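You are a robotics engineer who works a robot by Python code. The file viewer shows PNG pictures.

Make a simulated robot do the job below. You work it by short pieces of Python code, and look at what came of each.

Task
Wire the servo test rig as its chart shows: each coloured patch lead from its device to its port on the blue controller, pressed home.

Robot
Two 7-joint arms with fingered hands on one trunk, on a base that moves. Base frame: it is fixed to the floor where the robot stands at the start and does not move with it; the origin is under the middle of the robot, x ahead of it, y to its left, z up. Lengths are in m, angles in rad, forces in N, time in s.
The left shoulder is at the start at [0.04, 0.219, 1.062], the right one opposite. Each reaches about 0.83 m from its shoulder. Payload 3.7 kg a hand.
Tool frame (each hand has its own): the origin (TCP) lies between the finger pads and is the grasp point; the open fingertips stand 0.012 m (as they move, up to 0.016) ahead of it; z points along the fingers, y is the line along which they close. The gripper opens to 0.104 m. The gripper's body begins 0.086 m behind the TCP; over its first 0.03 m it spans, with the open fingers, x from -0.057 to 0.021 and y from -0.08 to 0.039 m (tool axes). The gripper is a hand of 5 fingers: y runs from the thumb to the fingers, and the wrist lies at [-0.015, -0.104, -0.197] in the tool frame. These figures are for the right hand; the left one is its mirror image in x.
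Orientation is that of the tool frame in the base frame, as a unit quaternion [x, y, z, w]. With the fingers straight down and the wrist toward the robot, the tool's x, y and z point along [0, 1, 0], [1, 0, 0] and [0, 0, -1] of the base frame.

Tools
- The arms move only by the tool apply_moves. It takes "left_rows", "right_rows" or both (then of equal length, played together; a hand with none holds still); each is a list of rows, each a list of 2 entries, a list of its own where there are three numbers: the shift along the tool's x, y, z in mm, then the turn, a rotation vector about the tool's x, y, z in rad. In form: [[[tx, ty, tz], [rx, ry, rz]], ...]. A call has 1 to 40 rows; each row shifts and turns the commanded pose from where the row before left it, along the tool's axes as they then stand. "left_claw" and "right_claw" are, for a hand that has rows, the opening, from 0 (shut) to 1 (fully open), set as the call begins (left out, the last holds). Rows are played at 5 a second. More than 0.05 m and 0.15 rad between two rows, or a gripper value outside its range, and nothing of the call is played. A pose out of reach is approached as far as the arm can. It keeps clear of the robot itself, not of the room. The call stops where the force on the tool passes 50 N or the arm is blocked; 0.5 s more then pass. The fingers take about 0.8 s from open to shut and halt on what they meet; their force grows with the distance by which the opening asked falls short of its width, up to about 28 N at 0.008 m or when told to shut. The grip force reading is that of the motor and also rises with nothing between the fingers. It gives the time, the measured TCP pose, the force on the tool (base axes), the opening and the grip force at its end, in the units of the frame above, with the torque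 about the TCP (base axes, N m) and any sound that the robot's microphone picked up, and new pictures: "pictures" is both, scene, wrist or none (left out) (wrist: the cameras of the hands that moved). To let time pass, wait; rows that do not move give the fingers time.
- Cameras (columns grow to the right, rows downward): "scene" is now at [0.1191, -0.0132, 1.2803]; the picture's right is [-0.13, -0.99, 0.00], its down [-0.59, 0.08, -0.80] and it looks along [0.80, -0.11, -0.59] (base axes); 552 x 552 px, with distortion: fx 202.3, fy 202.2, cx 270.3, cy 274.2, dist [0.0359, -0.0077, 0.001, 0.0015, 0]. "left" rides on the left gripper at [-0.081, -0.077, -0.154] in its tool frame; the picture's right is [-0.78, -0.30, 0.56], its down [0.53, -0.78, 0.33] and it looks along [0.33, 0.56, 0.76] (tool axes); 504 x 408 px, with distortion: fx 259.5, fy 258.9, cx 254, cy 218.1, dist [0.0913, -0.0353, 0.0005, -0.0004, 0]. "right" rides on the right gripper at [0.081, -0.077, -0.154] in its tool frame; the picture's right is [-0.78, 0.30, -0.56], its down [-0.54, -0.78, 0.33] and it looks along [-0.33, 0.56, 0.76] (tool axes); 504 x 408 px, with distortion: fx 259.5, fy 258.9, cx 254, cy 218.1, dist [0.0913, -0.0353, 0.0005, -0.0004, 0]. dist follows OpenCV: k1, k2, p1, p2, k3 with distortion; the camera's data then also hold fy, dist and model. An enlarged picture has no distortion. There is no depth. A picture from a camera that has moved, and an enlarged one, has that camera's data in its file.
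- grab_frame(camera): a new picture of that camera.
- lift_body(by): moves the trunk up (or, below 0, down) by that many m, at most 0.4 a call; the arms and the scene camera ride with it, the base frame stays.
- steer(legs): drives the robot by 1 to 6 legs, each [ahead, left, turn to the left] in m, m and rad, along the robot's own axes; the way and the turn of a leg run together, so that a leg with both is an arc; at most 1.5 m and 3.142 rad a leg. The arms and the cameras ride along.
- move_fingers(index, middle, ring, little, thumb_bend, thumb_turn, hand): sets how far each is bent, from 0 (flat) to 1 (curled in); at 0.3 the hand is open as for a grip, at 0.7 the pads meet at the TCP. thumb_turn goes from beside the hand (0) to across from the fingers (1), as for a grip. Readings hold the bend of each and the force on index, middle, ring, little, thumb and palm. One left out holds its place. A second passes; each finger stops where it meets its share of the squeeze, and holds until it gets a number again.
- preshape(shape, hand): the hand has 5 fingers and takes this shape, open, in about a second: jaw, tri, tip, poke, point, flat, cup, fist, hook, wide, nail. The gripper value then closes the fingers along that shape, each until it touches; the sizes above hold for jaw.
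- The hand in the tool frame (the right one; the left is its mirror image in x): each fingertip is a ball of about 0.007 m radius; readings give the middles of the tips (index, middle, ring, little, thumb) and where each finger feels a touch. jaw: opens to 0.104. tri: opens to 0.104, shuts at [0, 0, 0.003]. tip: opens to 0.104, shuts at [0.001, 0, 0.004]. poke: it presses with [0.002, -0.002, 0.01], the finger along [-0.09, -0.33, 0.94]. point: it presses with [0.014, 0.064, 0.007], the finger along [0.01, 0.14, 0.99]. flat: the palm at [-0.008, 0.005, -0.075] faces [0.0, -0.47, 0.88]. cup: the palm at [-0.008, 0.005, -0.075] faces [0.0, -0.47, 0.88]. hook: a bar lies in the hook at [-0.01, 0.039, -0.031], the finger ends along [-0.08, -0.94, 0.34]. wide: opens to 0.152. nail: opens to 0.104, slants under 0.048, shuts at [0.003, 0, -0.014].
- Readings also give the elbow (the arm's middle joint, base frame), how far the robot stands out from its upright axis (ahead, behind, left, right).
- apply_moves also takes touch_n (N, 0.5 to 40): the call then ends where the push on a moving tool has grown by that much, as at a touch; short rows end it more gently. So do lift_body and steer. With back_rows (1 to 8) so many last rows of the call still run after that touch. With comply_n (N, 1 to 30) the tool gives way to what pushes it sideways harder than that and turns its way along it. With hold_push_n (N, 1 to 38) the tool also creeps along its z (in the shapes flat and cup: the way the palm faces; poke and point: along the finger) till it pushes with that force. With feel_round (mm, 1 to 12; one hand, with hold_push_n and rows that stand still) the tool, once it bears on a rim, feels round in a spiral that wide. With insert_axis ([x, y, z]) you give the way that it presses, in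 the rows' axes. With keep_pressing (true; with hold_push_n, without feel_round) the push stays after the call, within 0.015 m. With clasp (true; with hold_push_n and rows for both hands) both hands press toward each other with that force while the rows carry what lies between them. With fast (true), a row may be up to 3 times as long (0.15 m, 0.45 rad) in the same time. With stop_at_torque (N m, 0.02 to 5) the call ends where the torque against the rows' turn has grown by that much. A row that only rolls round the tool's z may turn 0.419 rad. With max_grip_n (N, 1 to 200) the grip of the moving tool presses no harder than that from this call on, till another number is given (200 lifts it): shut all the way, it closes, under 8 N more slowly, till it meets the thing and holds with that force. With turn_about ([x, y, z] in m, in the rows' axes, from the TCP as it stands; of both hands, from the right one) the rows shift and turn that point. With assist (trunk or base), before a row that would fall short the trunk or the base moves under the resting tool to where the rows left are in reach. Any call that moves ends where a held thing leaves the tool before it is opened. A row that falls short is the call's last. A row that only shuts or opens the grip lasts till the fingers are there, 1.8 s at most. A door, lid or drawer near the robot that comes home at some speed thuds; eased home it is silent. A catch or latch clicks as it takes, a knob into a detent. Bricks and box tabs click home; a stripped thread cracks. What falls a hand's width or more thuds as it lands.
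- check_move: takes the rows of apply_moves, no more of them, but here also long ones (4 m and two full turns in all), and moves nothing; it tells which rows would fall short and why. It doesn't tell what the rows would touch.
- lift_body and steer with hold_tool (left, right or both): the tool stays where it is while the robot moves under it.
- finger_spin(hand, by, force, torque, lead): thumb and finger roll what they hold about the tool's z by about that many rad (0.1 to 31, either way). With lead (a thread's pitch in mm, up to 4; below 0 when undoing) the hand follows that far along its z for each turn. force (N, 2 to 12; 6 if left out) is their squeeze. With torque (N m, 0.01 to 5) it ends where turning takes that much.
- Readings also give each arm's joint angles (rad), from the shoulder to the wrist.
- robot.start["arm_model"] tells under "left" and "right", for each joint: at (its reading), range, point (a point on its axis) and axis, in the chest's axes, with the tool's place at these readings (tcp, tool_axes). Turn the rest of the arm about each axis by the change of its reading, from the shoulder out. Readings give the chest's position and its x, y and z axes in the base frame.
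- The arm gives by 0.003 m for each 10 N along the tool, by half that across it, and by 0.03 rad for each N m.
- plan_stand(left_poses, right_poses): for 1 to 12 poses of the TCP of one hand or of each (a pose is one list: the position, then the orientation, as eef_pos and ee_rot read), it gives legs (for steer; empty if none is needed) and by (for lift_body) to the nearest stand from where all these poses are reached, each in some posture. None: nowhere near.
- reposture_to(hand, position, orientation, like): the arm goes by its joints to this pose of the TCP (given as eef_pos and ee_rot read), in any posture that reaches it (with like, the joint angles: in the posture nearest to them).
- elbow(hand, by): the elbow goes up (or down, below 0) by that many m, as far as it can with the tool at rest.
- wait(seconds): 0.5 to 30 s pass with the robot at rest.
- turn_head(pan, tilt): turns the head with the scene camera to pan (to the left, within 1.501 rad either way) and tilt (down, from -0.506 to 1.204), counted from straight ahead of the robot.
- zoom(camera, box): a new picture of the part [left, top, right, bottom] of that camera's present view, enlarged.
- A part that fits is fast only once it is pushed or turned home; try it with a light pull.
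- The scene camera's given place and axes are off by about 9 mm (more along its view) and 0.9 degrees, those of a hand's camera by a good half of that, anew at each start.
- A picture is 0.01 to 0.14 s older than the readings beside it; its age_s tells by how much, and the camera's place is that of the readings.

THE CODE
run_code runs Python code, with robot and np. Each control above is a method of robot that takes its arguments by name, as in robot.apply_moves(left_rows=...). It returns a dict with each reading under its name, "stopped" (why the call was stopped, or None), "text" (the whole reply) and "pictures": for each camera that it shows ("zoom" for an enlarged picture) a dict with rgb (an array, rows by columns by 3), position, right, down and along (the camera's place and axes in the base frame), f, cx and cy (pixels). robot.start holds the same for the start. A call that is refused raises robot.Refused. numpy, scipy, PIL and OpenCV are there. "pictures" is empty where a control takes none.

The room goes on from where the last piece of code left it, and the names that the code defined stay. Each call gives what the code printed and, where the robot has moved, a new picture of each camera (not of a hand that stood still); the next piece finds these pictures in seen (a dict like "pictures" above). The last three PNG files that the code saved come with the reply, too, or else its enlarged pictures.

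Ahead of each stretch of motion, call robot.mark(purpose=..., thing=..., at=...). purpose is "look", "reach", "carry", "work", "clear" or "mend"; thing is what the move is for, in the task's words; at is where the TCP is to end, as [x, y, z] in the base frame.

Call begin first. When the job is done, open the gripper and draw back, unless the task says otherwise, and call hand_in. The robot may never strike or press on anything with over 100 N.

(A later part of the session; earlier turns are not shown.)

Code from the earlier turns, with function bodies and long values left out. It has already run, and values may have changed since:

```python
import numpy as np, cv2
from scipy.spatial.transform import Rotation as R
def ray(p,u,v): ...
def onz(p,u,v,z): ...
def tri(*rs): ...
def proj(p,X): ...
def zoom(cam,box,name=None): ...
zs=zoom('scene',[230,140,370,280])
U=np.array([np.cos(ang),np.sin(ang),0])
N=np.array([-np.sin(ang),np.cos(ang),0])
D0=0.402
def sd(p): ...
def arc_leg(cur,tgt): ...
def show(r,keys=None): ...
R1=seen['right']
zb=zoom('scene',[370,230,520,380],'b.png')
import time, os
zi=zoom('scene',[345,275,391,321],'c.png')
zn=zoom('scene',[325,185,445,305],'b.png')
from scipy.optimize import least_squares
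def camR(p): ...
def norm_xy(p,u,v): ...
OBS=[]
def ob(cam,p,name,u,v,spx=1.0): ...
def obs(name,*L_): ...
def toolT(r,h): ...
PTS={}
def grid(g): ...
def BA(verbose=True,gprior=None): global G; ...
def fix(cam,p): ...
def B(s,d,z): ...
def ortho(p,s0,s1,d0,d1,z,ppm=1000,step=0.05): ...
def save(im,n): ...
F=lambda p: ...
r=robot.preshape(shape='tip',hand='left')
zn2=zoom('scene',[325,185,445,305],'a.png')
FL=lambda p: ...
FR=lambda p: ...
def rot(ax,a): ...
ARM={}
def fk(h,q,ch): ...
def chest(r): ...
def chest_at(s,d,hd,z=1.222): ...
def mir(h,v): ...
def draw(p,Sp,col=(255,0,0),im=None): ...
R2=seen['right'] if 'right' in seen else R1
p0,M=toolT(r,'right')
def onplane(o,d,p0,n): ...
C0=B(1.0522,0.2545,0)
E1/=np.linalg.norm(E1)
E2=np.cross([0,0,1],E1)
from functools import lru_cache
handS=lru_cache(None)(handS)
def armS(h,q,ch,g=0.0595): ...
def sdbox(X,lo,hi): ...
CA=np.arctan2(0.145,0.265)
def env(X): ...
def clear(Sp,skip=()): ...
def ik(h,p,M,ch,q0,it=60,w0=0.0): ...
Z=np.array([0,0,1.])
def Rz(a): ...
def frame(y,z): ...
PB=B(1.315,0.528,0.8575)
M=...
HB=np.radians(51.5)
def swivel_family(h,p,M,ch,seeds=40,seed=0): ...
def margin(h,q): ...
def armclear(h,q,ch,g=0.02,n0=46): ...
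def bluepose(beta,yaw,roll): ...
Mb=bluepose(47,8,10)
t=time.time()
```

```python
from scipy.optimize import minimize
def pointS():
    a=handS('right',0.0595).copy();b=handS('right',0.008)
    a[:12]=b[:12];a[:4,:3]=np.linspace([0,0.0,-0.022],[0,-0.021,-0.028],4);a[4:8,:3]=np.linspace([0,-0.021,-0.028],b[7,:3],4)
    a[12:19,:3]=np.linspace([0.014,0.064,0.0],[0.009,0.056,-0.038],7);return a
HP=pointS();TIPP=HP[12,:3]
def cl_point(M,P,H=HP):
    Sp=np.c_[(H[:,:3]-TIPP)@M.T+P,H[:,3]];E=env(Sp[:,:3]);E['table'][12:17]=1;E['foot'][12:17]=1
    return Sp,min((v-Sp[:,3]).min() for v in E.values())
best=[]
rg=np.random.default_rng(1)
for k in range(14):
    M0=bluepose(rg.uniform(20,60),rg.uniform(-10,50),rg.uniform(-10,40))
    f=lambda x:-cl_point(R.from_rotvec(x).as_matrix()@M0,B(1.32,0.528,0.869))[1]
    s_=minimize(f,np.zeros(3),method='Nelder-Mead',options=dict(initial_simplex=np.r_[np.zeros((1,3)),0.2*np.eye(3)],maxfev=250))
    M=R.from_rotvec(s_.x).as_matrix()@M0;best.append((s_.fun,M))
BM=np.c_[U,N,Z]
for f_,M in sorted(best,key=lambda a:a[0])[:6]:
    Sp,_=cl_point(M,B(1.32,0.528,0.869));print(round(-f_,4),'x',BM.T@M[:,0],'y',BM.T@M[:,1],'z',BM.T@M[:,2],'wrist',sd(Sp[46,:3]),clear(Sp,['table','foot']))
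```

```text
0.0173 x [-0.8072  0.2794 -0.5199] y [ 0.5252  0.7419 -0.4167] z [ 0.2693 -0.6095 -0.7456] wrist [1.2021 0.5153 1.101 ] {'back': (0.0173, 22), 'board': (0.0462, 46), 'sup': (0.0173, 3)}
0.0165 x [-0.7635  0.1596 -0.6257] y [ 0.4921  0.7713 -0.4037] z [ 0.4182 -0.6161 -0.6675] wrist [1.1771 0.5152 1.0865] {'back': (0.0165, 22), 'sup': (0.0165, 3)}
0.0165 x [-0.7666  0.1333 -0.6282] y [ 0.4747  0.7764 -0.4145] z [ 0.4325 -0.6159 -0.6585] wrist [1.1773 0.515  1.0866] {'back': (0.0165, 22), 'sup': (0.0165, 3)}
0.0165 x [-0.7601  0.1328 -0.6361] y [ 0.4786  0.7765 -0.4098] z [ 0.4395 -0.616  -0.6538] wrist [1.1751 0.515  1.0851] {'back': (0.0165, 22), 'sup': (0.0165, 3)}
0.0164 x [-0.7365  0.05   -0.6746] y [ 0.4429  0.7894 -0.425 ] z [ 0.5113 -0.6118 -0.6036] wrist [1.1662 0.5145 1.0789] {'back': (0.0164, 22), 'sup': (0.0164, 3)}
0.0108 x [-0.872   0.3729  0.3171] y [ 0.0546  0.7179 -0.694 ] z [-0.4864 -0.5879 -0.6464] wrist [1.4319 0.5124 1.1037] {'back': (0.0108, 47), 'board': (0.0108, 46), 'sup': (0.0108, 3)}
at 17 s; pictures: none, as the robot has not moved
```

```python
best=[]
for k in range(14):
    M0=bluepose(rg.uniform(40,70),rg.uniform(10,50),rg.uniform(-10,30))
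    def f(x):
        M=R.from_rotvec(x).as_matrix()@M0;Sp,c=cl_point(M,B(1.32,0.528,0.869));w=sd(Sp[46,:3])
        return -c+max(0,1.49-w[0])
    s_=minimize(f,np.zeros(3),method='Nelder-Mead',options=dict(initial_simplex=np.r_[np.zeros((1,3)),0.2*np.eye(3)],maxfev=300))
    M=R.from_rotvec(s_.x).as_matrix()@M0;best.append((s_.fun,M))
best=sorted(best,key=lambda a:a[0])
for f_,M in best[:8]:
    Sp,_=cl_point(M,B(1.32,0.528,0.869));print(round(-f_,4),'x',BM.T@M[:,0],'y',BM.T@M[:,1],'z',BM.T@M[:,2],'wrist',sd(Sp[46,:3]),clear(Sp,['table','foot']))
```

```text
0.0089 x [-0.8025  0.2477  0.5429] y [-0.2258  0.716  -0.6605] z [-0.5523 -0.6526 -0.5186] wrist [1.49   0.5291 1.0664] {'back': (0.0089, 47), 'board': (0.0483, 46), 'sup': (0.0089, 3)}
0.0089 x [-0.8018  0.2502  0.5426] y [-0.224   0.716  -0.6612] z [-0.554  -0.6517 -0.518 ] wrist [1.49   0.5288 1.0664] {'back': (0.0089, 47), 'board': (0.0481, 46), 'sup': (0.0089, 3)}
0.0064 x [-0.6761 -0.0334  0.7361] y [-0.5007  0.7538 -0.4257] z [-0.5406 -0.6563 -0.5263] wrist [1.5302 0.5316 1.0229] {'back': (0.0064, 46), 'sup': (0.0064, 2)}
0.0064 x [-0.676  -0.0338  0.7362] y [-0.5009  0.7538 -0.4253] z [-0.5406 -0.6562 -0.5265] wrist [1.5302 0.5316 1.0228] {'back': (0.0064, 33), 'sup': (0.0064, 2)}
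0.0063 x [-0.6099 -0.1314  0.7815] y [-0.5445  0.786  -0.2928] z [-0.5758 -0.6041 -0.5509] wrist [1.5426 0.5188 1.0041] {'back': (0.0063, 33), 'board': (0.0373, 47), 'sup': (0.0063, 2)}
0.0062 x [-0.6101 -0.1278  0.7819] y [-0.5441  0.7849 -0.2963] z [-0.5759 -0.6062 -0.5484] wrist [1.5426 0.5193 1.0041] {'back': (0.0062, 33), 'board': (0.0379, 47), 'sup': (0.0062, 2)}
0.0061 x [-0.6082 -0.1381  0.7817] y [-0.5466  0.7869 -0.2863] z [-0.5756 -0.6014 -0.5541] wrist [1.5429 0.5183 1.0036] {'back': (0.0061, 33), 'board': (0.0366, 47), 'sup': (0.0061, 1)}
0.006 x [-0.6412  0.0506  0.7657] y [-0.4853  0.7462 -0.4557] z [-0.5944 -0.6638 -0.4539] wrist [1.5372 0.532  1.0128] {'back': (0.006, 46), 'sup': (0.006, 3)}
at 17 s; pictures: none, as the robot has not moved
```

```python
HA=handS('right',0.0595).copy()
HA[:12,:3]=np.linspace([0.052,0.005,-0.02],[0.01,-0.022,-0.09],12)
TIPA=np.array([0.0006,0.0586,0.0022])
def armS2(h,q,ch,H):
    p,M,pts,axs=fk(h,q,ch);o=[np.c_[H[:,:3]@M.T+p,H[:,3]]]
    for a,b,ra,rb,n in((pts[1],pts[3],0.058,0.055,6),(pts[3],pts[5],0.052,0.042,8)):
        t=np.linspace(0,1,n)[:,None];o.append(np.c_[a*(1-t)+b*t,ra*(1-t)+rb*t])
    o.append(np.array([np.r_[pts[5]+axs[5]*k*0.025,0.038] for k in(-1,1)]))
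    return np.vstack(o),p,M,pts
def opt_reach(ch,P,q0):
    def cl(q):
        Sp,p,M,pts=armS2('right',q,ch,HA);E=env(Sp[:,:3]);E['table'][12:17]=1;E['foot'][12:17]=1
        return np.concatenate([E[k]-Sp[:,3] for k in('table','back','board','sup','wheel','foot')]),p+M@TIPA
    def res(q):
        c,tip=cl(q);rg_=ARM['right']['rng']
        return np.r_[(tip-P)*30,np.maximum(0,0.035-c),0.1*np.maximum(0,0.3-(q-rg_[:,0])),0.1*np.maximum(0,0.3-(rg_[:,1]-q)),0.1*max(0,0.6-q[3]),0.05*max(0,0.4-abs(q[5]))]
    s_=least_squares(res,q0,max_nfev=40);return s_.x,s_.cost
for s0,d0,hd in [(1.45,-0.22,30),(1.45,-0.22,45),(1.45,-0.25,55),(1.4,-0.25,45),(1.47,-0.2,40)]:
    ch=chest_at(s0,d0,HB+np.radians(hd))
    for q0 in ([0.87,0.91,-1.07,0.88,-1.2,0.51,-2.6],[0.87,0.91,-1.07,0.88,1.96,-0.51,0.36]):
        q,c=opt_reach(ch,B(1.32,0.528,0.869),np.array(q0));Sp,p,M,pts=armS2('right',q,ch,HA)
        print(s0,d0,hd,round(c,5),np.round(q,2),'wr',sd(pts[5]),'el',sd(pts[3]),'y',BM.T@M[:,1],'z',BM.T@M[:,2],clear(Sp,['table','foot']))
```

```text
1.45 -0.22 30 0.00153 [ 1.12  0.52 -1.05  0.49 -1.24  1.   -2.75] wr [1.5084 0.4843 1.0401] el [1.6137 0.219  1.1085] y [-0.2364  0.8466 -0.4768] z [-0.6979 -0.4893 -0.5229] {'back': (0.0213, 22), 'board': (0.0172, 65), 'sup': (0.0167, 32)}
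1.45 -0.22 30 0.00149 [ 1.25  0.55 -1.61  0.49  2.46 -0.89  0.24] wr [1.5099 0.4844 1.0384] el [1.615  0.2276 1.1341] y [-0.264   0.8547 -0.4469] z [-0.6832 -0.4928 -0.5389] {'back': (0.0214, 22), 'board': (0.0205, 64), 'sup': (0.0171, 32)}
1.45 -0.22 45 0.00138 [ 1.14  1.06 -1.51  0.93 -0.74  0.76 -2.72] wr [1.5071 0.491  1.043 ] el [1.6549 0.2618 1.1514] y [-0.2467  0.833  -0.4953] z [-0.6824 -0.5122 -0.5215] {'back': (0.0191, 22), 'board': (0.0196, 65), 'sup': (0.019, 32)}
1.45 -0.22 45 0.00136 [ 1.24  1.06 -1.71  0.93  2.55 -0.72  0.31] wr [1.5077 0.4904 1.0423] el [1.6514 0.2654 1.1642] y [-0.2685  0.842  -0.4679] z [-0.6675 -0.5129 -0.5399] {'back': (0.0194, 22), 'board': (0.0208, 64), 'sup': (0.0192, 32)}
1.45 -0.25 55 0.00138 [ 0.56  1.15 -0.61  0.87 -1.09  0.95 -2.71] wr [1.5085 0.4908 1.0416] el [1.6344 0.2355 1.1127] y [-0.2606  0.8373 -0.4806] z [-0.6778 -0.5132 -0.5266] {'back': (0.0192, 22), 'board': (0.0205, 65), 'sup': (0.019, 32)}
1.45 -0.25 55 0.00135 [ 1.    1.25 -1.43  0.87  2.57 -0.8   0.23] wr [1.5081 0.4902 1.0418] el [1.6299 0.2509 1.1603] y [-0.2702  0.8427 -0.4656] z [-0.6681 -0.5123 -0.5396] {'back': (0.0195, 22), 'board': (0.0222, 64), 'sup': (0.0191, 32)}
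1.4 -0.25 45 0.00142 [ 0.83  0.96 -0.73  0.68 -1.2   1.08 -2.74] wr [1.5087 0.4911 1.0414] el [1.597  0.2181 1.1034] y [-0.2311  0.8242 -0.5171] z [-0.7043 -0.5083 -0.4955] {'back': (0.019, 22), 'board': (0.0222, 65), 'sup': (0.0184, 32)}
1.4 -0.25 45 0.00138 [ 0.97  1.02 -1.15  0.69  2.27 -0.98  0.25] wr [1.5094 0.4902 1.0404] el [1.6021 0.2256 1.1271] y [-0.2746  0.8429 -0.4627] z [-0.6712 -0.5125 -0.5355] {'back': (0.0195, 22), 'board': (0.0234, 64), 'sup': (0.019, 32)}
1.47 -0.2 40 0.00139 [ 1.17  0.92 -1.51  0.95 -0.86  0.73 -2.66] wr [1.5083 0.4908 1.0417] el [1.6749 0.2714 1.143 ] y [-0.2702  0.8409 -0.4688] z [-0.6688 -0.5143 -0.5369] {'back': (0.0193, 22), 'board': (0.0194, 65), 'sup': (0.0193, 32)}
1.47 -0.2 40 0.00141 [ 0.94  0.88 -1.02  0.94  1.91 -0.87  0.59] wr [1.5086 0.491  1.0414] el [1.6758 0.2582 1.1043] y [-0.2722  0.8408 -0.4679] z [-0.6691 -0.5149 -0.5359] {'back': (0.0192, 22), 'board': (0.0188, 64), 'sup': (0.0193, 32)}
at 17 s; pictures: none, as the robot has not moved
```

```python
def grasp_M(h,p,y,al):
    p=np.array(p,float)/np.linalg.norm(p);y=np.array(y,float);y=y-p*(p@y);y/=np.linalg.norm(y);e=np.cross(y,p);a=np.radians(al)
    return frame(y,np.cos(a)*p+(1 if h=='right' else -1)*np.sin(a)*e)
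def ydir(psi): return U*np.cos(np.radians(psi))+N*np.sin(np.radians(psi))
def elbow_ang(h,q,ch):
    pts=fk(h,q,ch)[2];a=pts[5]-pts[1];a/=np.linalg.norm(a);v=pts[3]-pts[1];v-=a*(a@v)
    dn=-Z+a*a[2];dn/=np.linalg.norm(dn);out=np.cross(dn,a)*(1 if h=='right' else -1)
    return np.degrees(np.arctan2(v@out,v@dn))
def fam(h,P,M,ch,g=0.02,n=24):
    Q=swivel_family(h,P-M@[0,0,0.003],M,ch,n);o=[]
    for q in Q:
        if -0.3<q[0] and q[1]<1.7: o.append((elbow_ang(h,q,ch),q,armclear(h,q,ch,n0=50)))
    return sorted(o,key=lambda a:a[0])
ch=chest_at(1.33,-0.36,HB-np.radians(15))
poses=[('near grey','right',B(1.84,0.145,0.857),grasp_M('right',-N,U,50)),('near red','right',B(1.672,0.025,0.857),grasp_M('right',-N,U,50)),
 ('far white','right',B(1.545,0.32,0.857),grasp_M('right',N,-U,50)),('far green','right',B(1.70,0.337,0.857),grasp_M('right',N,-U,50)),
 ('far grey ii','right',B(1.84,0.435,0.857),grasp_M('right',N,U,-50)),
 ('dev0','right',B(1.24,0.16,0.896),grasp_M('right',-Z,ydir(70),50)),('dev8','right',B(1.5,0.16,0.896),grasp_M('right',-Z,ydir(70),50)),
 ('ctl0','left',B(1.24,0.052,0.896),grasp_M('left',-Z,ydir(135),45)),('ctl7','left',B(1.466,0.052,0.896),grasp_M('left',-Z,ydir(180),45))]
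for n,h,P,M in poses:
    print(n,'wrist',sd(P+M@mir(h,[-0.015,-0.104,-0.2])))
    o=fam(h,P,M,ch)
    for e,q,c in o[::max(1,len(o)//5)]: print('   %.0f'%e,np.round(q,2),round(c,3),sd(fk(h,q,ch)[2][3]))
print(elbow_ang('right',r['right_joint angles'],chest(r)),elbow_ang('left',r['left_joint angles'],chest(r)))
```

```text
near grey wrist [1.736  0.2621 1.0199]
near red wrist [1.568  0.1421 1.0199]
   -30 [ 0.74 -0.38  0.3   0.95 -1.36 -1.96  0.84] 0.077 [ 1.4984 -0.1428  1.0178]
   -27 [ 0.74 -0.36  0.26  0.95  1.82  1.98 -2.29] 0.077 [ 1.5028 -0.1439  1.0155]
far white wrist [1.649  0.2029 1.0199]
far green wrist [1.804  0.2199 1.0199]
far grey ii wrist [1.736  0.295  1.0006]
dev0 wrist [1.3575 0.0066 1.0131]
   -12 [ 0.24 -0.38 -0.55  1.47 -0.05 -0.85  0.94] 0.092 [ 1.4502 -0.2638  0.9447]
   -12 [ 0.24 -0.38 -0.55  1.47 -0.05 -0.85  0.94] 0.092 [ 1.4502 -0.2638  0.9447]
   -12 [ 0.24 -0.38 -0.55  1.47 -0.05 -0.85  0.94] 0.092 [ 1.4502 -0.2638  0.9447]
   -12 [ 0.24 -0.38 -0.55  1.47 -0.05 -0.85  0.94] 0.092 [ 1.4502 -0.2638  0.9447]
   41 [ 0.68 -0.   -1.18  1.47  0.06 -0.85  1.78] 0.086 [ 1.5862 -0.1751  0.9822]
   44 [ 0.72  0.01 -1.22  1.47  0.06 -0.85  1.83] 0.086 [ 1.5913 -0.1694  0.988 ]
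   130 [ 1.61 -0.21 -2.38  1.47  0.12 -0.73 -2.98] 0.08 [ 1.553  -0.0621  1.2213]
   130 [ 1.61 -0.21 -2.38  1.47  0.12 -0.73 -2.98] 0.08 [ 1.553  -0.0621  1.2213]
dev8 wrist [1.6175 0.0066 1.0131]
   -29 [ 0.33 -0.38  0.28  1.65  0.4  -1.27  0.09] 0.106 [ 1.4719 -0.2404  0.9485]
   -23 [ 0.31 -0.31  0.21  1.65 -2.7   1.24 -2.98] 0.104 [ 1.4897 -0.2479  0.9403]
   -20 [ 0.3  -0.28  0.17  1.65 -2.68  1.22 -2.95] 0.104 [ 1.4989 -0.2513  0.9368]
   43 [ 0.49  0.46 -0.68  1.65  0.73 -0.73  1.02] 0.115 [ 1.7155 -0.2678  0.9747]
   54 [ 0.6   0.56 -0.87  1.65 -2.42  0.63 -1.95] 0.093 [ 1.7446 -0.2582  1.0016]
   115 [ 1.49  0.6  -2.17  1.65  2.84  0.35 -0.08] 0.057 [ 1.7808 -0.1625  1.1896]
   122 [ 1.57  0.55 -2.3   1.65 -0.44 -0.39 -2.98] 0.068 [ 1.7704 -0.15    1.2092]
ctl0 wrist [ 1.206  -0.129   1.0268]
   43 [-0.11  0.72 -0.71  2.43 -0.47 -1.49  2.24] 0.16 [ 0.934  -0.2254  0.9743]
   73 [ 0.51  0.96 -1.4   2.43  2.82  1.68 -0.43] 0.13 [ 0.9147 -0.1058  1.0503]
   108 [ 1.34  0.78 -2.33  2.43 -0.05 -1.8  -2.98] 0.16 [0.981  0.0073 1.156 ]
   108 [ 1.34  0.78 -2.33  2.43 -0.05 -1.8  -2.98] 0.16 [0.981  0.0073 1.156 ]
ctl7 wrist [ 1.57   -0.1     1.0268]
   108 [ 1.41 -0.36 -2.11  1.29  1.22 -1.99 -2.47] 0.151 [ 1.3247 -0.023   1.1675]
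64.50828428162988 39.93178803336813
at 17 s; pictures: none, as the robot has not moved
```

```python
def do_mark(purpose,thing,at): robot.mark(purpose=purpose,thing=thing,at=[round(float(x),4) for x in at])
def brief(r):
    print('t',r['time'],'stopped',r['stopped'],{k:v for k,v in r.items() if k not in KEYS0 and k not in('text','pictures')})
    for h in('left','right'):
        print(h,'tcp',sd(np.array(r[h+'_eef_pos'])),'F',r[h+'_contact_force'],'open',r[h+'_opening'],'ff',r[h+'_finger forces'],'q',r[h+'_joint angles'],'elb',sd(np.array(r[h+'_elbow'])))
    x=r['robot x, y, heading'];print('base',sd(np.array([x[0],x[1],0]))[:2],round(np.degrees(x[2]-HB),1),'chest z',r['chest position'][2])
KEYS0=set(robot.start.keys())
P=B(1.45,-0.235,0);hd=HB+np.radians(45)
cur=r['robot x, y, heading'];leg=arc_leg(cur,[P[0],P[1],hd]);print(leg)
# check the swept arms along the arc
for t in np.linspace(0,1,8):
    th=leg[2]*t+1e-9;V=np.array([[np.sin(th),-(1-np.cos(th))],[1-np.cos(th),np.sin(th)]])/th
    p=np.r_[np.array(cur[:2])+Rz(cur[2])[:2,:2]@V@(np.array(leg[:2])*t),1.222];ch=(p,Rz(cur[2]+th))
    print(sd(p)[:2],[clear(armS(h,r[h+'_joint angles'],ch)) for h in('left','right')])
```

```text
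[0.06260832497564564, -0.5047368167318734, 0.807242728174528]
[ 1.0169 -0.4745] [{}, {}]
[ 1.0886 -0.463 ] [{}, {}]
[ 1.1585 -0.4433] [{}, {}]
[ 1.2257 -0.4157] [{}, {}]
[ 1.2892 -0.3806] [{}, {}]
[ 1.3483 -0.3384] [{}, {}]
[ 1.4021 -0.2896] [{}, {}]
[ 1.45  -0.235] [{}, {}]
at 17 s; pictures: none, as the robot has not moved
```

```python
do_mark('reach','blue lead',B(1.26,0.29,1.157))
r=robot.steer(legs=[leg]);brief(r)
r=robot.turn_head(pan=-0.72,tilt=0.75);brief(r)
```

```text
t 20.6 stopped None {}
left tcp [ 0.8876 -0.0586  1.1253] F [0.0, 0.5, 0.2] open 0.1024 ff [0.1, 0.0, 0.0, 0.1, 0.0, 0.0] q [1.031, 0.656, -0.394, 1.857, 0.785, -1.909, 0.515] elb [ 0.9748 -0.3391  1.1086]
right tcp [1.2688 0.2859 1.1581] F [-0.7, -0.1, 0.3] open 0.0979 ff [0.1, 0.0, 0.0, 0.1, 0.0, 0.1] q [1.396, 0.93, -0.867, 1.97, -1.993, 1.735, -2.307] elb [1.6009 0.2707 1.2003]
base [ 1.4528 -0.2299] 46.4 chest z 1.2214
t 22.4 stopped None {}
left tcp [ 0.8892 -0.0557  1.126 ] F [0.5, 0.5, -0.6] open 0.1024 ff [0.0, 0.0, 0.0, 0.1, 0.0, 0.1] q [1.031, 0.656, -0.396, 1.857, 0.785, -1.908, 0.515] elb [ 0.9748 -0.3391  1.1086]
right tcp [1.2684 0.2876 1.1582] F [0.2, -0.2, 0.2] open 0.0979 ff [0.1, 0.0, 0.0, 0.1, 0.1, 0.0] q [1.396, 0.93, -0.867, 1.969, -1.993, 1.735, -2.307] elb [1.6009 0.2707 1.2003]
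base [ 1.4528 -0.2299] 46.4 chest z 1.2229
at 23 s; pictures: scene, right, left
```

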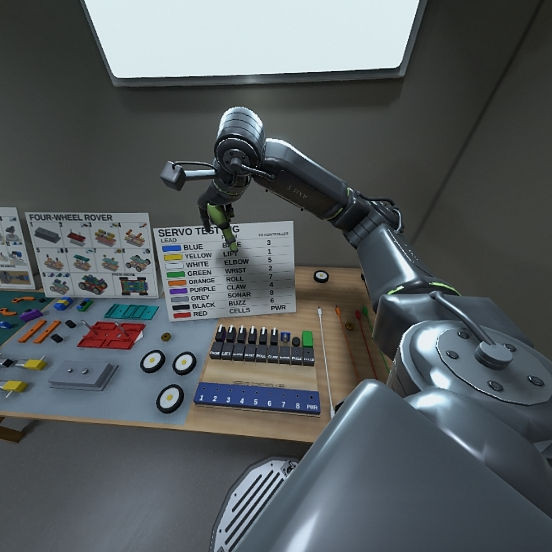

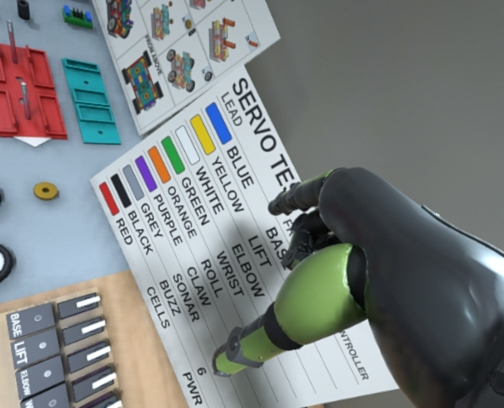

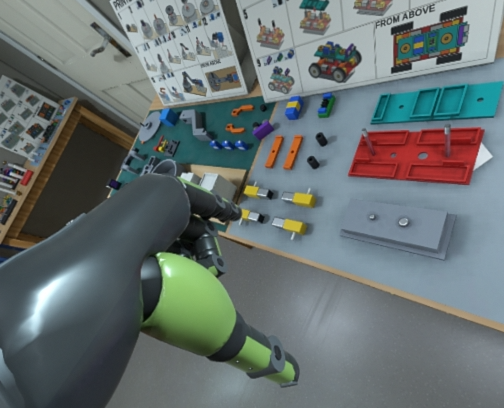

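```python
S2=seen['scene'];R2=seen['right'];L2=seen['left']
y1=zoom('scene',[185,300,335,450],'a.png')
y2=zoom('right',[0,280,158,408],'b.png')
y3=zoom('scene',[270,215,390,335],'c.png')
```

```text
at 26 s; pictures: a.png, b.png, c.png
```

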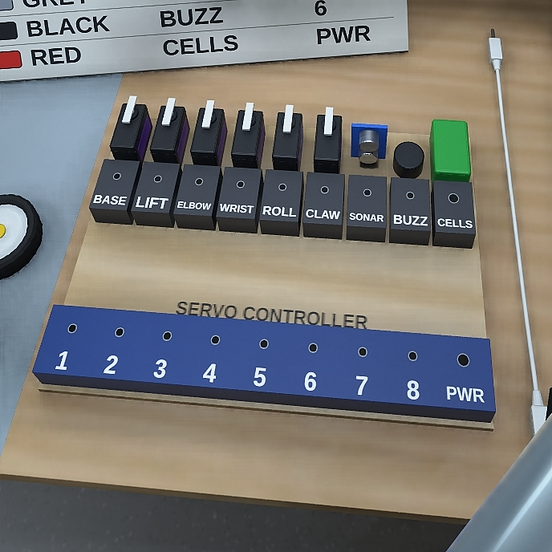

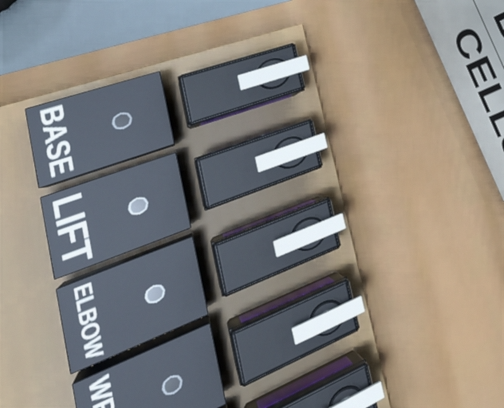

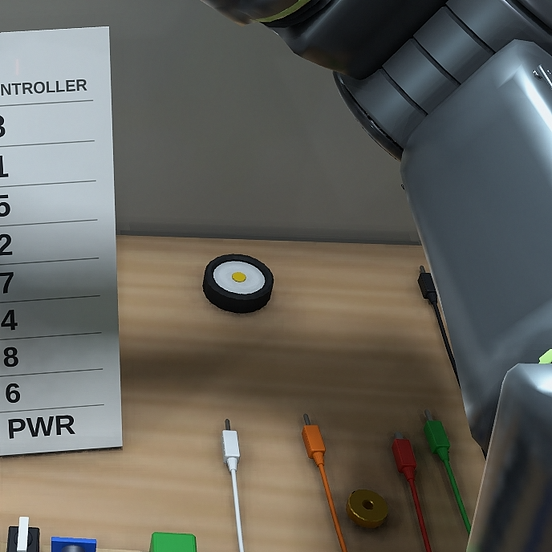

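```python
dv=[(117,176),(158,179),(199,181),(240,184),(282,187),(325,190),(367,193),(410,195),(454,198)]
ct=[(72,328),(119,332),(167,336),(215,340),(264,344),(313,348),(362,352),(412,356),(463,360)]
for i in range(9): ob('scene',y1,'dev%d'%i,*dv[i]);ob('scene',y1,'ctl%d'%i,*ct[i])
for i,q in enumerate([(122,121),(138,206),(155,294),(172,385)]): ob('right',y2,'dev%d'%i,*q)
obs('wD',('scene',y3,239,276),('scene',zn,121,335))
obs('nut2',('scene',y3,368,505),('scene',zn,291,452),('scene',zi,510,100,2))
y4=zoom('right',[0,20,300,263]);y5=zoom('left',[300,60,504,260])
for cam,p,n,u,v in[('right',R2,'nut',45,189),('right',R2,'paper',35,147),('right',R2,'tealR',99,131),('left',L2,'peg1',404,222),('left',L2,'peg2',372,217),('left',L2,'paper',495,156)]: ob(cam,p,n,u,v,1.0)
BA()
for k in('ctl0','ctl8','dev0','dev8','wD','nut2','tO','wA','bluec'): print(k,sd(PTS[k]))
print('chart',sd(onz(F(y3),122,449,0.85)),'edge',sd(onz(F(y3),130,236,0.85)),sd(onz(F(y3),400,245,0.85)))
print('servo',[sd(tri(ray(F(y1),*a),ray(FR(y2),*b))[0]) for a,b in[((130,123),(239,82)),((133,96),(309,64)),((113,133),(179,79))]])
```

```text
rms 0.7517962005779393 G [ 1.2546 -0.4163  0.8805 -0.6744  0.032   0.1083 -0.0007  0.    ] sg [0.0005 0.0006 0.0014 0.0014 0.0001 0.0004 0.0006 0.0003]
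scene [-0.0001  0.0061  0.0171  0.0149 -0.0135  0.02  ] [0.0014 0.0014 0.0011 0.0018 0.0015 0.0012]
left [ 0.0023 -0.0029  0.0039  0.0042 -0.0013  0.0006] [0.0015 0.0015 0.0022 0.0038 0.0043 0.0039]
right [-0.0016 -0.0013  0.0004 -0.0048 -0.0016 -0.0016] [0.0013 0.001  0.0012 0.0016 0.0017 0.0013]
[('scene', 'tealR', array([ 1.5, -2.3])), ('right', 'tealR', array([-9.8,  1.6]))]
ctl0 [1.241  0.0532 0.8805]
ctl8 [1.4968 0.0526 0.8805]
dev0 [1.2413 0.1615 0.8798]
dev8 [1.4971 0.1609 0.8798]
wD [1.5689 0.4903 0.8686]
nut2 [1.6332 0.2691 0.8624]
tO [1.6327 0.0095 0.8559]
wA [1.0692 0.1185 0.8676]
bluec [1.0282 0.5436 0.8523]
chart [1.4676 0.3152 0.85  ] edge [1.4785 0.5618 0.85  ] [1.7243 0.5619 0.85  ]
servo [array([1.2422, 0.1994, 0.8924]), array([1.2418, 0.2221, 0.8973]), array([1.236 , 0.1813, 0.9067])]
at 29 s; pictures: 051_zoom.png, 052_zoom.png
```

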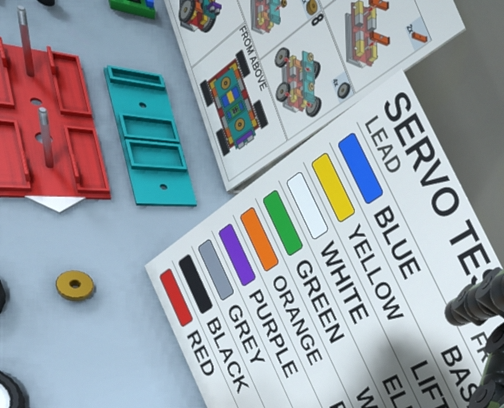

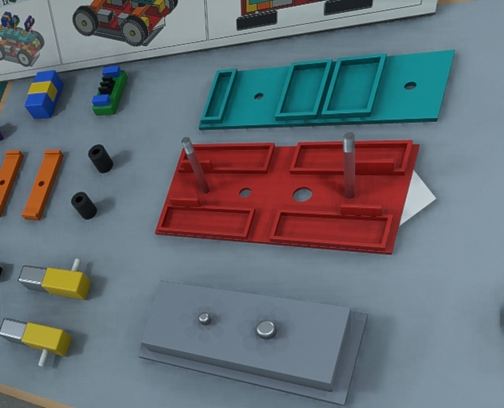

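```python
OBS[:]=[o for o in OBS if not(o[5]=='tealR' and o[0]=='right')];BA(False)
from scipy.interpolate import PchipInterpolator, CubicSpline
from scipy.spatial.transform import RotationSpline, Slerp
def dense(way,smooth=True):
    Pw=np.array([w[0] for w in way]);Rw=R.from_matrix(np.array([w[1] for w in way]))
    dl=[max(np.linalg.norm(Pw[i+1]-Pw[i])/0.04,(Rw[i].inv()*Rw[i+1]).magnitude()/0.14,1e-3) for i in range(len(way)-1)]
    t=np.r_[0,np.cumsum(dl)];tt=np.linspace(0,t[-1],400)
    if len(way)>2 and smooth: Pd=PchipInterpolator(t,Pw@BM)(tt)@BM.T
    else: Pd=np.stack([np.interp(tt,t,Pw[:,k]) for k in range(3)],1)
    return Pd,Slerp(t,Rw)(tt)
def path(ways,v=0.036,w=0.13,n=None,smooth=True,ease=True):
    # ways: {hand:[(pos,M),...]} starting with the present pose; returns {hand:[(pos,M)...]} of equal length
    D={h:dense(wy,smooth) for h,wy in ways.items()};cum={}
    for h,(Pd,Rd) in D.items():
        cum[h]=np.r_[0,np.cumsum(np.maximum(np.linalg.norm(np.diff(Pd,axis=0),axis=1)/v,(Rd[:-1].inv()*Rd[1:]).magnitude()/w)+1e-9)]
    L_=max(c[-1] for c in cum.values())
    if n is None:
        n=int(np.ceil(L_))+(2 if ease and L_>1.5 else 0);n=max(n,1)
    sp=np.ones(n)
    if ease and n>=4: sp[0]=sp[-1]=0.35;sp[1]=sp[-2]=0.75
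    fr=np.r_[0,np.cumsum(sp)]/sp.sum();out={}
    for h,(Pd,Rd) in D.items():
        x=np.interp(fr*cum[h][-1],cum[h],np.arange(400));x=np.clip(x,0,399)
        Pp=np.stack([np.interp(x,np.arange(400),Pd[:,k]) for k in range(3)],1);Rr_=Slerp(np.arange(400),Rd)(x).as_matrix()
        out[h]=list(zip(Pp,Rr_))
    return out
def rows(ps):
    return [[[float(x) for x in 1000*(a[1].T@(b[0]-a[0]))],[float(x) for x in R.from_matrix(a[1].T@b[1]).as_rotvec()]] for a,b in zip(ps[:-1],ps[1:])]
def sim(h,ps,q0,ch,H,verbose=True,every=2,skip=()):
    q=np.array(q0,float);p0,M0,_,_=fk(h,q,ch);off=p0-ps[0][0];qs=[]
    for i,(p,M) in enumerate(ps):
        q,e=ik(h,p+off,M,ch,q);qs.append(q.copy());Sp,_,_,pts=armS2(h,q,ch,H);Sp[:,:3]-=off
        if verbose and (i%every==0 or i==len(ps)-1 or e>1e-3): print(i,np.round(sd(p),3),np.round(q,2),'el',np.round(sd(pts[3]),2),'%.0f'%elbow_ang(h,q,ch),'ERR %.3f'%e if e>1e-3 else '',clear(Sp,skip))
    return qs
def cur(h): return toolT(r,h)
ch=chest(r);qd,_=opt_reach(ch,B(1.32,0.528,0.869),np.array([1.14,1.06,-1.51,0.93,-0.74,0.76,-2.72]));Md=fk('right',qd,ch)[1];print(qd,elbow_ang('right',qd,ch))
def tipP(P,M,t=TIPA): return (P-M@t,M)
M0=cur('right')[1];Mh=Slerp([0,1],R.from_matrix([M0,Md]))([0.6]).as_matrix()[0]
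way=[cur('right'),(B(1.45,0.38,1.165),Mh),tipP(B(1.54,0.47,1.08),Md),tipP(B(1.52,0.505,0.975),Md)]
ps=path({'right':way})['right'];print(len(ps));qs=sim('right',ps,r['right_joint angles'],ch,handS('right'),every=1)
```

```text
[ 1.0551  1.0548 -1.3546  0.8795 -0.8237  0.8163 -2.7218] 96.82376767433118
17
0 [1.268 0.288 1.158] [ 1.4   0.93 -0.87  1.97 -1.99  1.74 -2.31] el [1.6  0.27 1.2 ] 65  {}
1 [1.278 0.293 1.159] [ 1.38  0.97 -0.84  1.97 -1.96  1.72 -2.3 ] el [1.61 0.27 1.2 ] 64  {}
2 [1.3   0.305 1.161] [ 1.35  1.05 -0.79  1.96 -1.9   1.69 -2.3 ] el [1.64 0.27 1.2 ] 63  {}
3 [1.329 0.321 1.163] [ 1.29  1.16 -0.73  1.93 -1.8   1.63 -2.3 ] el [1.67 0.26 1.2 ] 63  {}
4 [1.358 0.336 1.164] [ 1.23  1.27 -0.68  1.89 -1.7   1.57 -2.31] el [1.71 0.24 1.2 ] 64  {}
5 [1.387 0.351 1.165] [ 1.17  1.38 -0.65  1.84 -1.59  1.49 -2.32] el [1.74 0.23 1.21] 66  {}
6 [1.415 0.364 1.165] [ 1.11  1.48 -0.63  1.78 -1.47  1.42 -2.35] el [1.76 0.21 1.22] 70  {'board': (0.0425, 12)}
7 [1.442 0.376 1.165] [ 1.05  1.58 -0.65  1.71 -1.34  1.36 -2.39] el [1.78 0.2  1.23] 74  {'board': (0.0346, 12)}
8 [1.471 0.388 1.163] [ 1.01  1.67 -0.69  1.63 -1.19  1.3  -2.44] el [1.8  0.18 1.25] 79  {'wall': (0.0407, 55), 'board': (0.0263, 12)}
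9 [1.501 0.397 1.154] [ 0.98  1.75 -0.78  1.56 -1.04  1.25 -2.52] el [1.81 0.16 1.26] 85  {'wall': (0.0273, 55), 'board': (0.0276, 12)}
10 [1.53  0.406 1.14 ] [ 0.98  1.81 -0.89  1.48 -0.9   1.22 -2.6 ] el [1.82 0.15 1.27] 90  {'wall': (0.0195, 55)}
11 [1.552 0.415 1.122] [ 0.98  1.82 -1.    1.4  -0.78  1.2  -2.66] el [1.82 0.15 1.27] 95  {'wall': (0.0175, 55)}
12 [1.556 0.427 1.1  ] [ 0.97  1.79 -1.07  1.33 -0.71  1.18 -2.69] el [1.82 0.16 1.26] 98  {'wall': (0.0221, 55)}
13 [1.554 0.438 1.069] [ 0.96  1.73 -1.13  1.27 -0.68  1.14 -2.76] el [1.81 0.17 1.25] 101  {'wall': (0.0306, 55)}
14 [1.548 0.448 1.038] [ 0.94  1.68 -1.18  1.22 -0.66  1.1  -2.82] el [1.8  0.18 1.24] 103  {'wall': (0.0404, 55)}
15 [1.541 0.454 1.015] [ 0.93  1.63 -1.2   1.17 -0.64  1.07 -2.86] el [1.79 0.19 1.23] 104  {'back': (0.0449, 22), 'wall': (0.0492, 55)}
16 [1.537 0.457 1.005] [ 0.92  1.6  -1.21  1.16 -0.63  1.05 -2.87] el [1.79 0.19 1.22] 105  {'back': (0.042, 22)}
at 29 s; pictures: none, as the robot has not moved
```

```python
Mh=Slerp([0,1],R.from_matrix([M0,Md]))([0.5]).as_matrix()[0]
way=[cur('right'),(B(1.39,0.42,1.185),Mh),tipP(B(1.47,0.525,1.14),Md),tipP(B(1.49,0.525,1.06),Md),tipP(B(1.47,0.522,0.98),Md)]
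ps=path({'right':way})['right'];print(len(ps));qs=sim('right',ps,r['right_joint angles'],ch,handS('right'),every=1)
print(robot.check_move(right_rows=rows(ps))['text'])
```

```text
18
0 [1.268 0.288 1.158] [ 1.4   0.93 -0.87  1.97 -1.99  1.74 -2.31] el [1.6  0.27 1.2 ] 65  {}
1 [1.276 0.297 1.161] [ 1.39  0.96 -0.85  1.95 -1.97  1.72 -2.32] el [1.61 0.27 1.2 ] 64  {}
2 [1.292 0.317 1.166] [ 1.37  1.02 -0.81  1.89 -1.92  1.69 -2.34] el [1.63 0.27 1.2 ] 63  {}
3 [1.314 0.344 1.173] [ 1.35  1.08 -0.76  1.81 -1.84  1.65 -2.38] el [1.65 0.26 1.2 ] 61  {}
4 [1.336 0.369 1.179] [ 1.33  1.14 -0.72  1.71 -1.77  1.62 -2.41] el [1.67 0.26 1.2 ] 59  {}
5 [1.36  0.394 1.183] [ 1.3   1.19 -0.68  1.61 -1.7   1.6  -2.43] el [1.68 0.25 1.2 ] 58  {'board': (0.0493, 12)}
6 [1.383 0.414 1.185] [ 1.28  1.23 -0.66  1.51 -1.63  1.59 -2.45] el [1.69 0.25 1.21] 57  {}
7 [1.404 0.431 1.185] [ 1.25  1.27 -0.63  1.41 -1.57  1.58 -2.45] el [1.71 0.24 1.21] 57  {}
8 [1.427 0.447 1.183] [ 1.23  1.3  -0.62  1.31 -1.5   1.57 -2.45] el [1.71 0.24 1.21] 57  {'back': (0.0486, 33)}
9 [1.448 0.461 1.181] [ 1.21  1.32 -0.6   1.21 -1.44  1.57 -2.45] el [1.72 0.24 1.21] 57  {'back': (0.0368, 33)}
10 [1.467 0.471 1.177] [ 1.17  1.34 -0.59  1.13 -1.37  1.57 -2.44] el [1.73 0.23 1.21] 58  {'back': (0.0283, 22)}
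11 [1.482 0.477 1.172] [ 1.12  1.38 -0.58  1.08 -1.29  1.55 -2.41] el [1.74 0.23 1.21] 60  {'back': (0.0223, 22)}
12 [1.497 0.477 1.149] [ 0.99  1.44 -0.58  1.08 -1.17  1.48 -2.45] el [1.75 0.22 1.21] 67  {'back': (0.022, 22)}
13 [1.504 0.477 1.115] [ 0.85  1.48 -0.61  1.1  -1.06  1.37 -2.53] el [1.76 0.21 1.21] 76  {'back': (0.022, 22)}
14 [1.506 0.477 1.08 ] [ 0.75  1.5  -0.66  1.1  -0.96  1.27 -2.61] el [1.77 0.21 1.21] 84  {'back': (0.0221, 22)}
15 [1.5   0.476 1.045] [ 0.68  1.49 -0.7   1.11 -0.9   1.18 -2.66] el [1.77 0.21 1.2 ] 89  {'back': (0.0231, 22)}
16 [1.492 0.475 1.021] [ 0.65  1.47 -0.72  1.12 -0.89  1.12 -2.69] el [1.76 0.21 1.2 ] 91  {'back': (0.0244, 22), 'board': (0.0418, 0)}
17 [1.487 0.474 1.01 ] [ 0.63  1.46 -0.73  1.12 -0.89  1.1  -2.69] el [1.76 0.21 1.19] 92  {'back': (0.025, 22), 'board': (0.0364, 0)}
every row is in reach
right fingertips at the last pose, as now bent (base frame): [[1.726, -0.194, 0.981], [1.751, -0.251, 1.031], [1.764, -0.263, 1.025], [1.773, -0.27, 1.021], [1.688, -0.29, 1.039]]
at 31 s; pictures: scene
```

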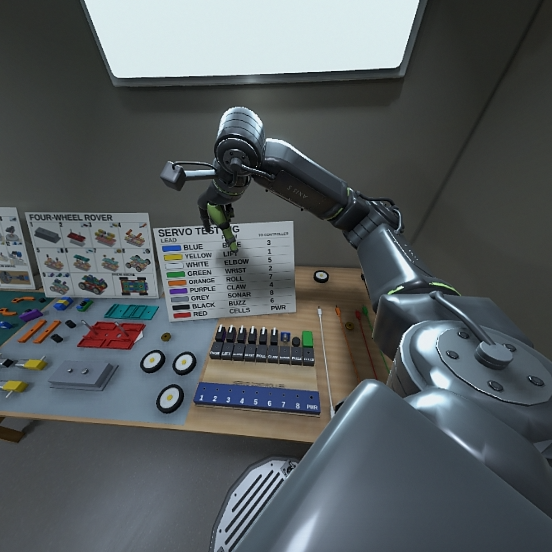

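```python
def go(ways,pictures=None,v=0.036,w=0.13,n=None,smooth=True,ease=True,still=0,**kw):
    global r
    P_=path({h:[cur(h)]+list(wy) for h,wy in ways.items()},v,w,n,smooth,ease)
    a={h+'_rows':rows(ps)+[[[0,0,0],[0,0,0]]]*still for h,ps in P_.items()}
    if pictures: a['pictures']=pictures
    r=robot.apply_moves(**a,**kw);LOG.append(r)
    for h,wy in ways.items():
        p,M=cur(h);e=np.linalg.norm(p-wy[-1][0]);ea=R.from_matrix(M.T@wy[-1][1]).magnitude()
        if e>0.002 or ea>0.02: print(h,'off by',np.round(BM.T@(p-wy[-1][0]),4),round(ea,3))
    if r['stopped']: print('STOPPED',r['stopped'])
    return r
LOG=[]
wy=[(B(1.39,0.41,1.185),Mh),tipP(B(1.475,0.51,1.14),Md),tipP(B(1.49,0.51,1.09),Md)]
do_mark('reach','blue lead',wy[-1][0])
go({'right':wy});brief(r);print(elbow_ang('right',r['right_joint angles'],chest(r)))
```

```text
right off by [-0.0006 -0.002   0.0008] 0.004
t 35.5 stopped None {"right joints allow a turn about the tool's z of": [0.873, -0.349]}
left tcp [ 0.8889 -0.0563  1.1252] F [0.0, 0.1, -0.2] open 0.1024 ff [0.1, 0.0, 0.0, 0.0, 0.0, 0.1] q [1.031, 0.656, -0.396, 1.854, 0.784, -1.906, 0.513] elb [ 0.9748 -0.3391  1.1086]
right tcp [1.5059 0.4601 1.1204] F [0.3, 0.2, -0.9] open 0.0979 ff [0.0, 0.0, 0.0, 0.0, 0.0, 0.0] q [0.834, 1.574, -0.684, 1.203, -0.962, 1.293, -2.513] elb [1.782  0.1993 1.2268]
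base [ 1.4528 -0.2299] 46.4 chest z 1.2215
82.79720614240536
at 36 s; pictures: scene, right
```

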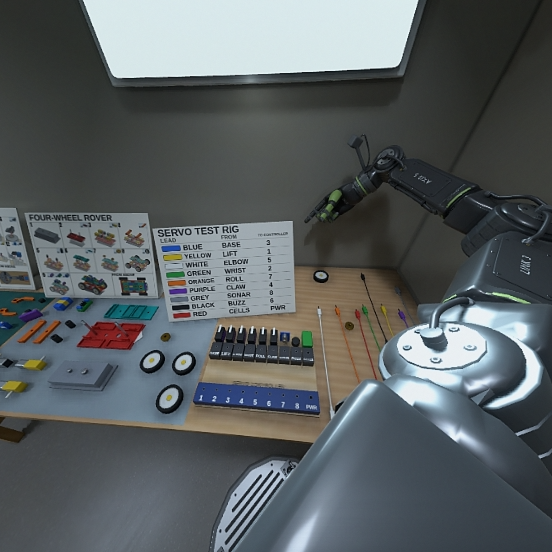

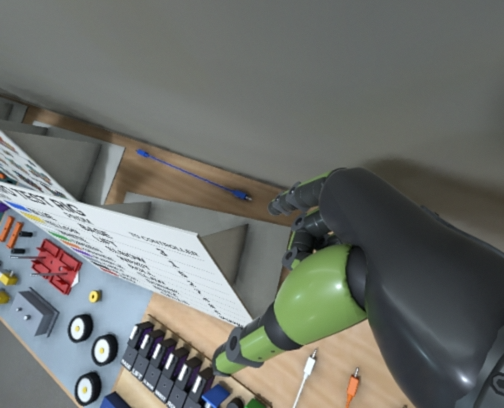

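```python
R3=seen['right']
y6=zoom('right',[120,120,300,266],'a.png');y7=zoom('right',[205,165,285,230],'b.png')
save(ortho(FR(y6),1.0,1.5,0.35,0.65,0.856,2000),'c.png')
```

```text
at 38 s; pictures: a.png, b.png, c.png
```

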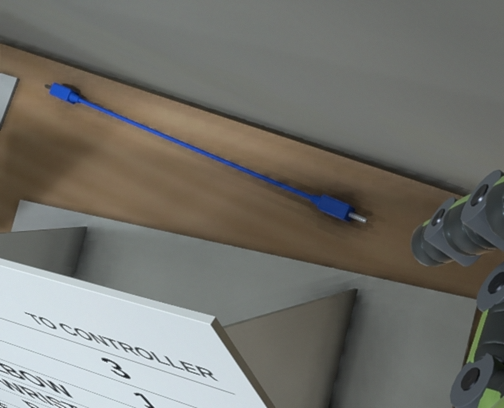

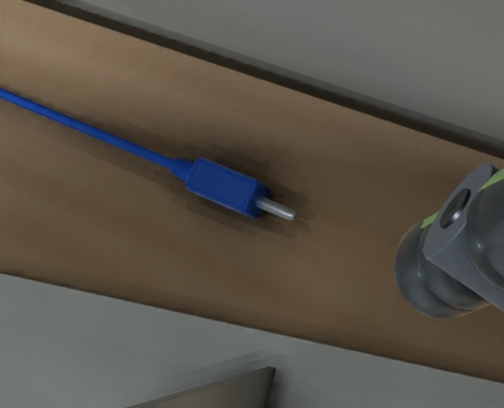

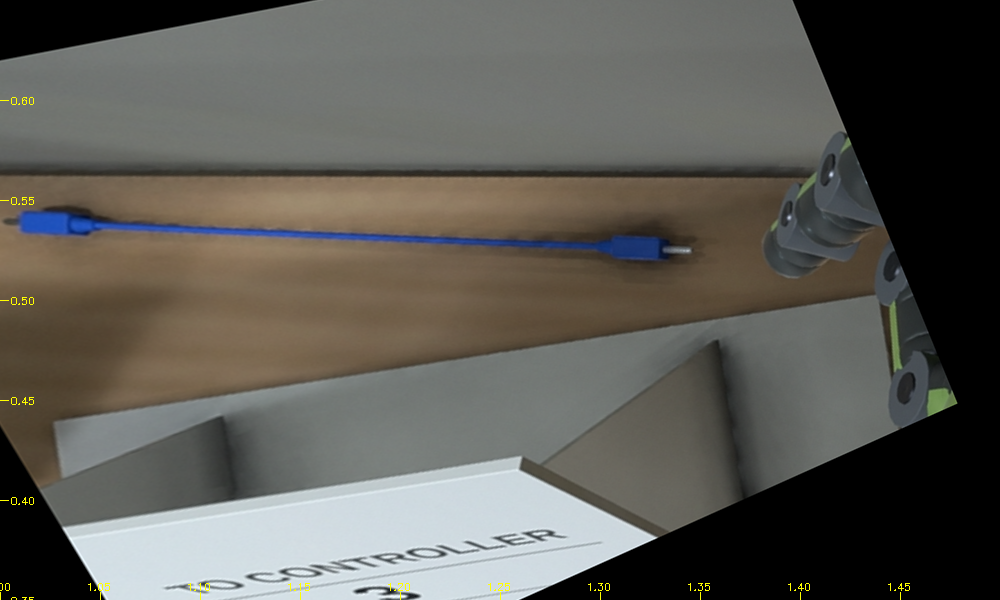

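```python
S3=seen['scene']
y8=zoom('scene',[430,0,552,180],'a.png')
def enh(im,k=3):
    g=im.astype(float);m=np.median(g);return np.clip((g-m)*k+128,0,255).astype(np.uint8)
save(np.hstack([enh(y8['rgb']),enh(zs['rgb'])]),'a.png')
save(np.hstack([enh(zb['rgb']),enh(zn['rgb'])]),'b.png')
```

```text
at 40 s; pictures: a.png, b.png
```

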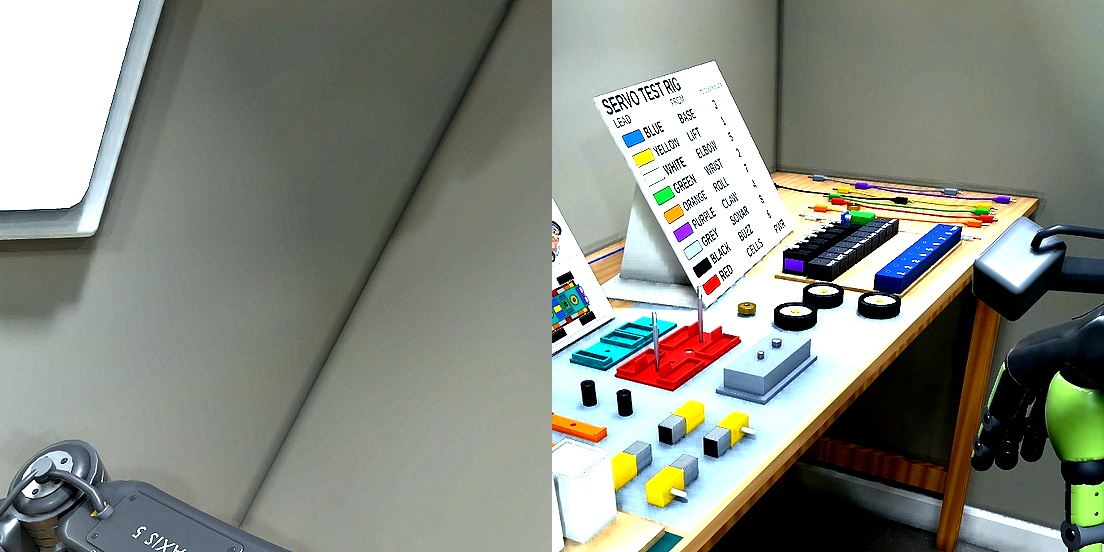

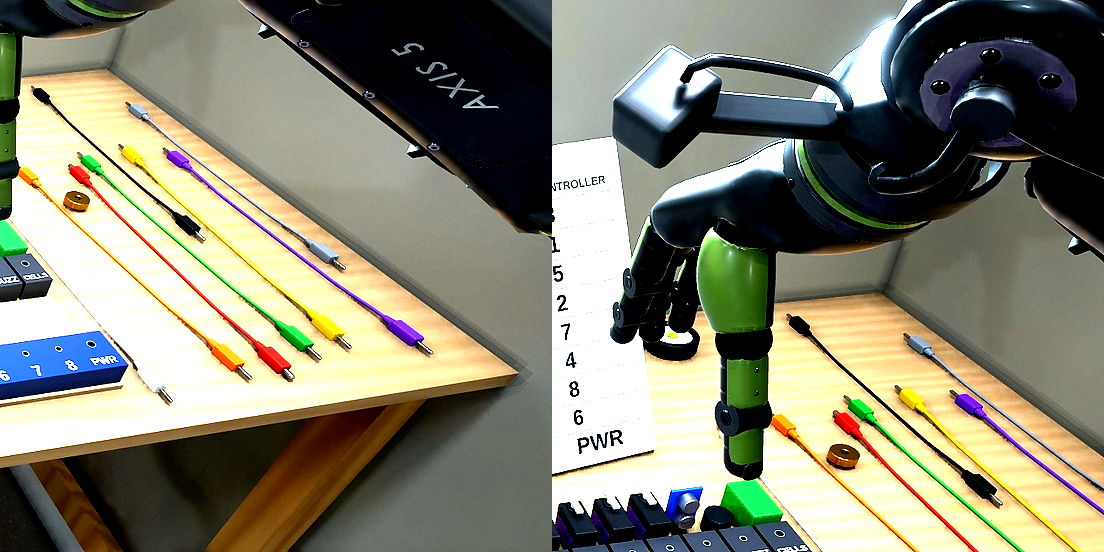

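```python
def flat(o,d): 
    d=d*[1,1,0];return o*[1,1,0],d/np.linalg.norm(d)
rs=[flat(*ray(F(y8),*q)) for q in[(512,2),(380,254),(243,522)]]+[flat(*ray(F(zs),*q)) for q in[(228,10),(225,150)]]+[flat(*ray(F(zb),122,40))]
x,e=tri(*rs);print(sd(x),np.round(e,4))
print('gusset top',sd(onplane(*ray(FR(y6),224,327),C0+0.337*E1,E1)),'gusset foot',sd(onz(FR(y6),357,289,0.854)),(onz(FR(y6),357,289,0.854)-C0)@np.c_[E1,E2])
print('plug top corners',[sd(onz(FR(y7),*q,0.862)) for q in[(196,160),(186,188),(256,182),(247,213)]],'tip',sd(onz(FR(y7),294,216,0.856)))
```

```text
[1.8867 0.563  0.    ] [0.0003 0.001  0.0003 0.0002 0.0003 0.0015]
gusset top [1.3659 0.4413 0.9936] gusset foot [1.3578 0.48   0.854 ] [0.3344 0.18  ]
plug top corners [array([1.31  , 0.5302, 0.862 ]), array([1.3105, 0.521 , 0.862 ]), array([1.3326, 0.5301, 0.862 ]), array([1.3337, 0.5203, 0.862 ])] tip [1.3459 0.5248 0.856 ]
at 40 s; pictures: none, as the robot has not moved
```

```python
def env(X):
    Y=np.c_[X@U,X@N-D0,X[:,2]];Cc=np.c_[(X-C0)@E1,(X-C0)@E2,X[:,2]-0.85]
    Bd=np.c_[Cc[:,0],Cc[:,1]*np.sin(CA)+Cc[:,2]*np.cos(CA),Cc[:,1]*np.cos(CA)-Cc[:,2]*np.sin(CA)]
    a=np.maximum(np.maximum(-Bd[:,2],(Cc[:,1]-0.181+0.26*Cc[:,2])*0.968),Cc[:,2]-0.24);b=np.abs(Cc[:,0]-0.334)-0.003
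    sup=np.hypot(np.maximum(a,0),np.maximum(b,0))+np.minimum(np.maximum(a,b),0)
    return dict(table=sdbox(Y,[-1,-0.022,0.825],[1.885,0.563,0.85]),back=0.565-Y[:,1],wall=1.885-Y[:,0],
      board=sdbox(Bd,[0,0,0],[0.42,0.303,0.007]),sup=sup,foot=sdbox(Cc,[0,0,0],[0.42,0.19,0.004]),
      wheel=np.maximum(np.hypot(Y[:,0]-1.569,Y[:,1]-0.49)-0.032,Y[:,2]-0.869),ctl=sdbox(Y,[1.222,0.025,0.85],[1.517,0.068,0.8803]),
      dev=sdbox(Y,[1.226,0.13,0.85],[1.514,0.176,0.8803]),servo=sdbox(Y,[1.226,0.18,0.85],[1.514,0.228,0.896]),
      rover=sdbox(Y,[0.5,0.34,0.85],[0.968,0.56,1.115]),parts=sdbox(Y,[0.5,0.03,0.85],[1.0,0.3,0.925]))
do_mark('reach','blue lead',tipP(B(1.325,0.525,0.869),Md)[0])
r=robot.move_fingers(hand='right',thumb_turn=0.0,thumb_bend=0.4);brief(r);print(r['right_fingertips'],r['right_bend'],r['right_shape'])
y9=zoom('scene',[290,125,400,235],'a.png')
```

```text
t 42.2 stopped None {'left_mean force': [0.12, -0.09, 0.0], 'right_mean force': [0.09, 0.01, -0.02]}
left tcp [ 0.889  -0.0562  1.1251] F [-0.3, -0.1, 0.0] open 0.1024 ff [0.1, 0.0, 0.0, 0.1, 0.1, 0.1] q [1.031, 0.656, -0.396, 1.854, 0.784, -1.906, 0.513] elb [ 0.9748 -0.3391  1.1086]
right tcp [1.5059 0.4602 1.1202] F [0.4, -0.5, -0.4] open 0.0952 ff [0.0, 0.0, 0.0, 0.0, 0.1, 0.0] q [0.834, 1.573, -0.684, 1.203, -0.962, 1.293, -2.515] elb [1.782  0.1993 1.2268]
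base [ 1.4528 -0.2299] 46.4 chest z 1.2215
[[0.0006, 0.0586, 0.0022], [-0.0087, -0.0043, -0.0475], [-0.0246, -0.0064, -0.0549], [-0.0362, -0.0082, -0.0605], [0.0276, -0.0487, -0.0005]] [0.31, 0.93, 0.95, 0.96, 0.36, 0.92] fingers
at 42 s; pictures: scene, a.png
```

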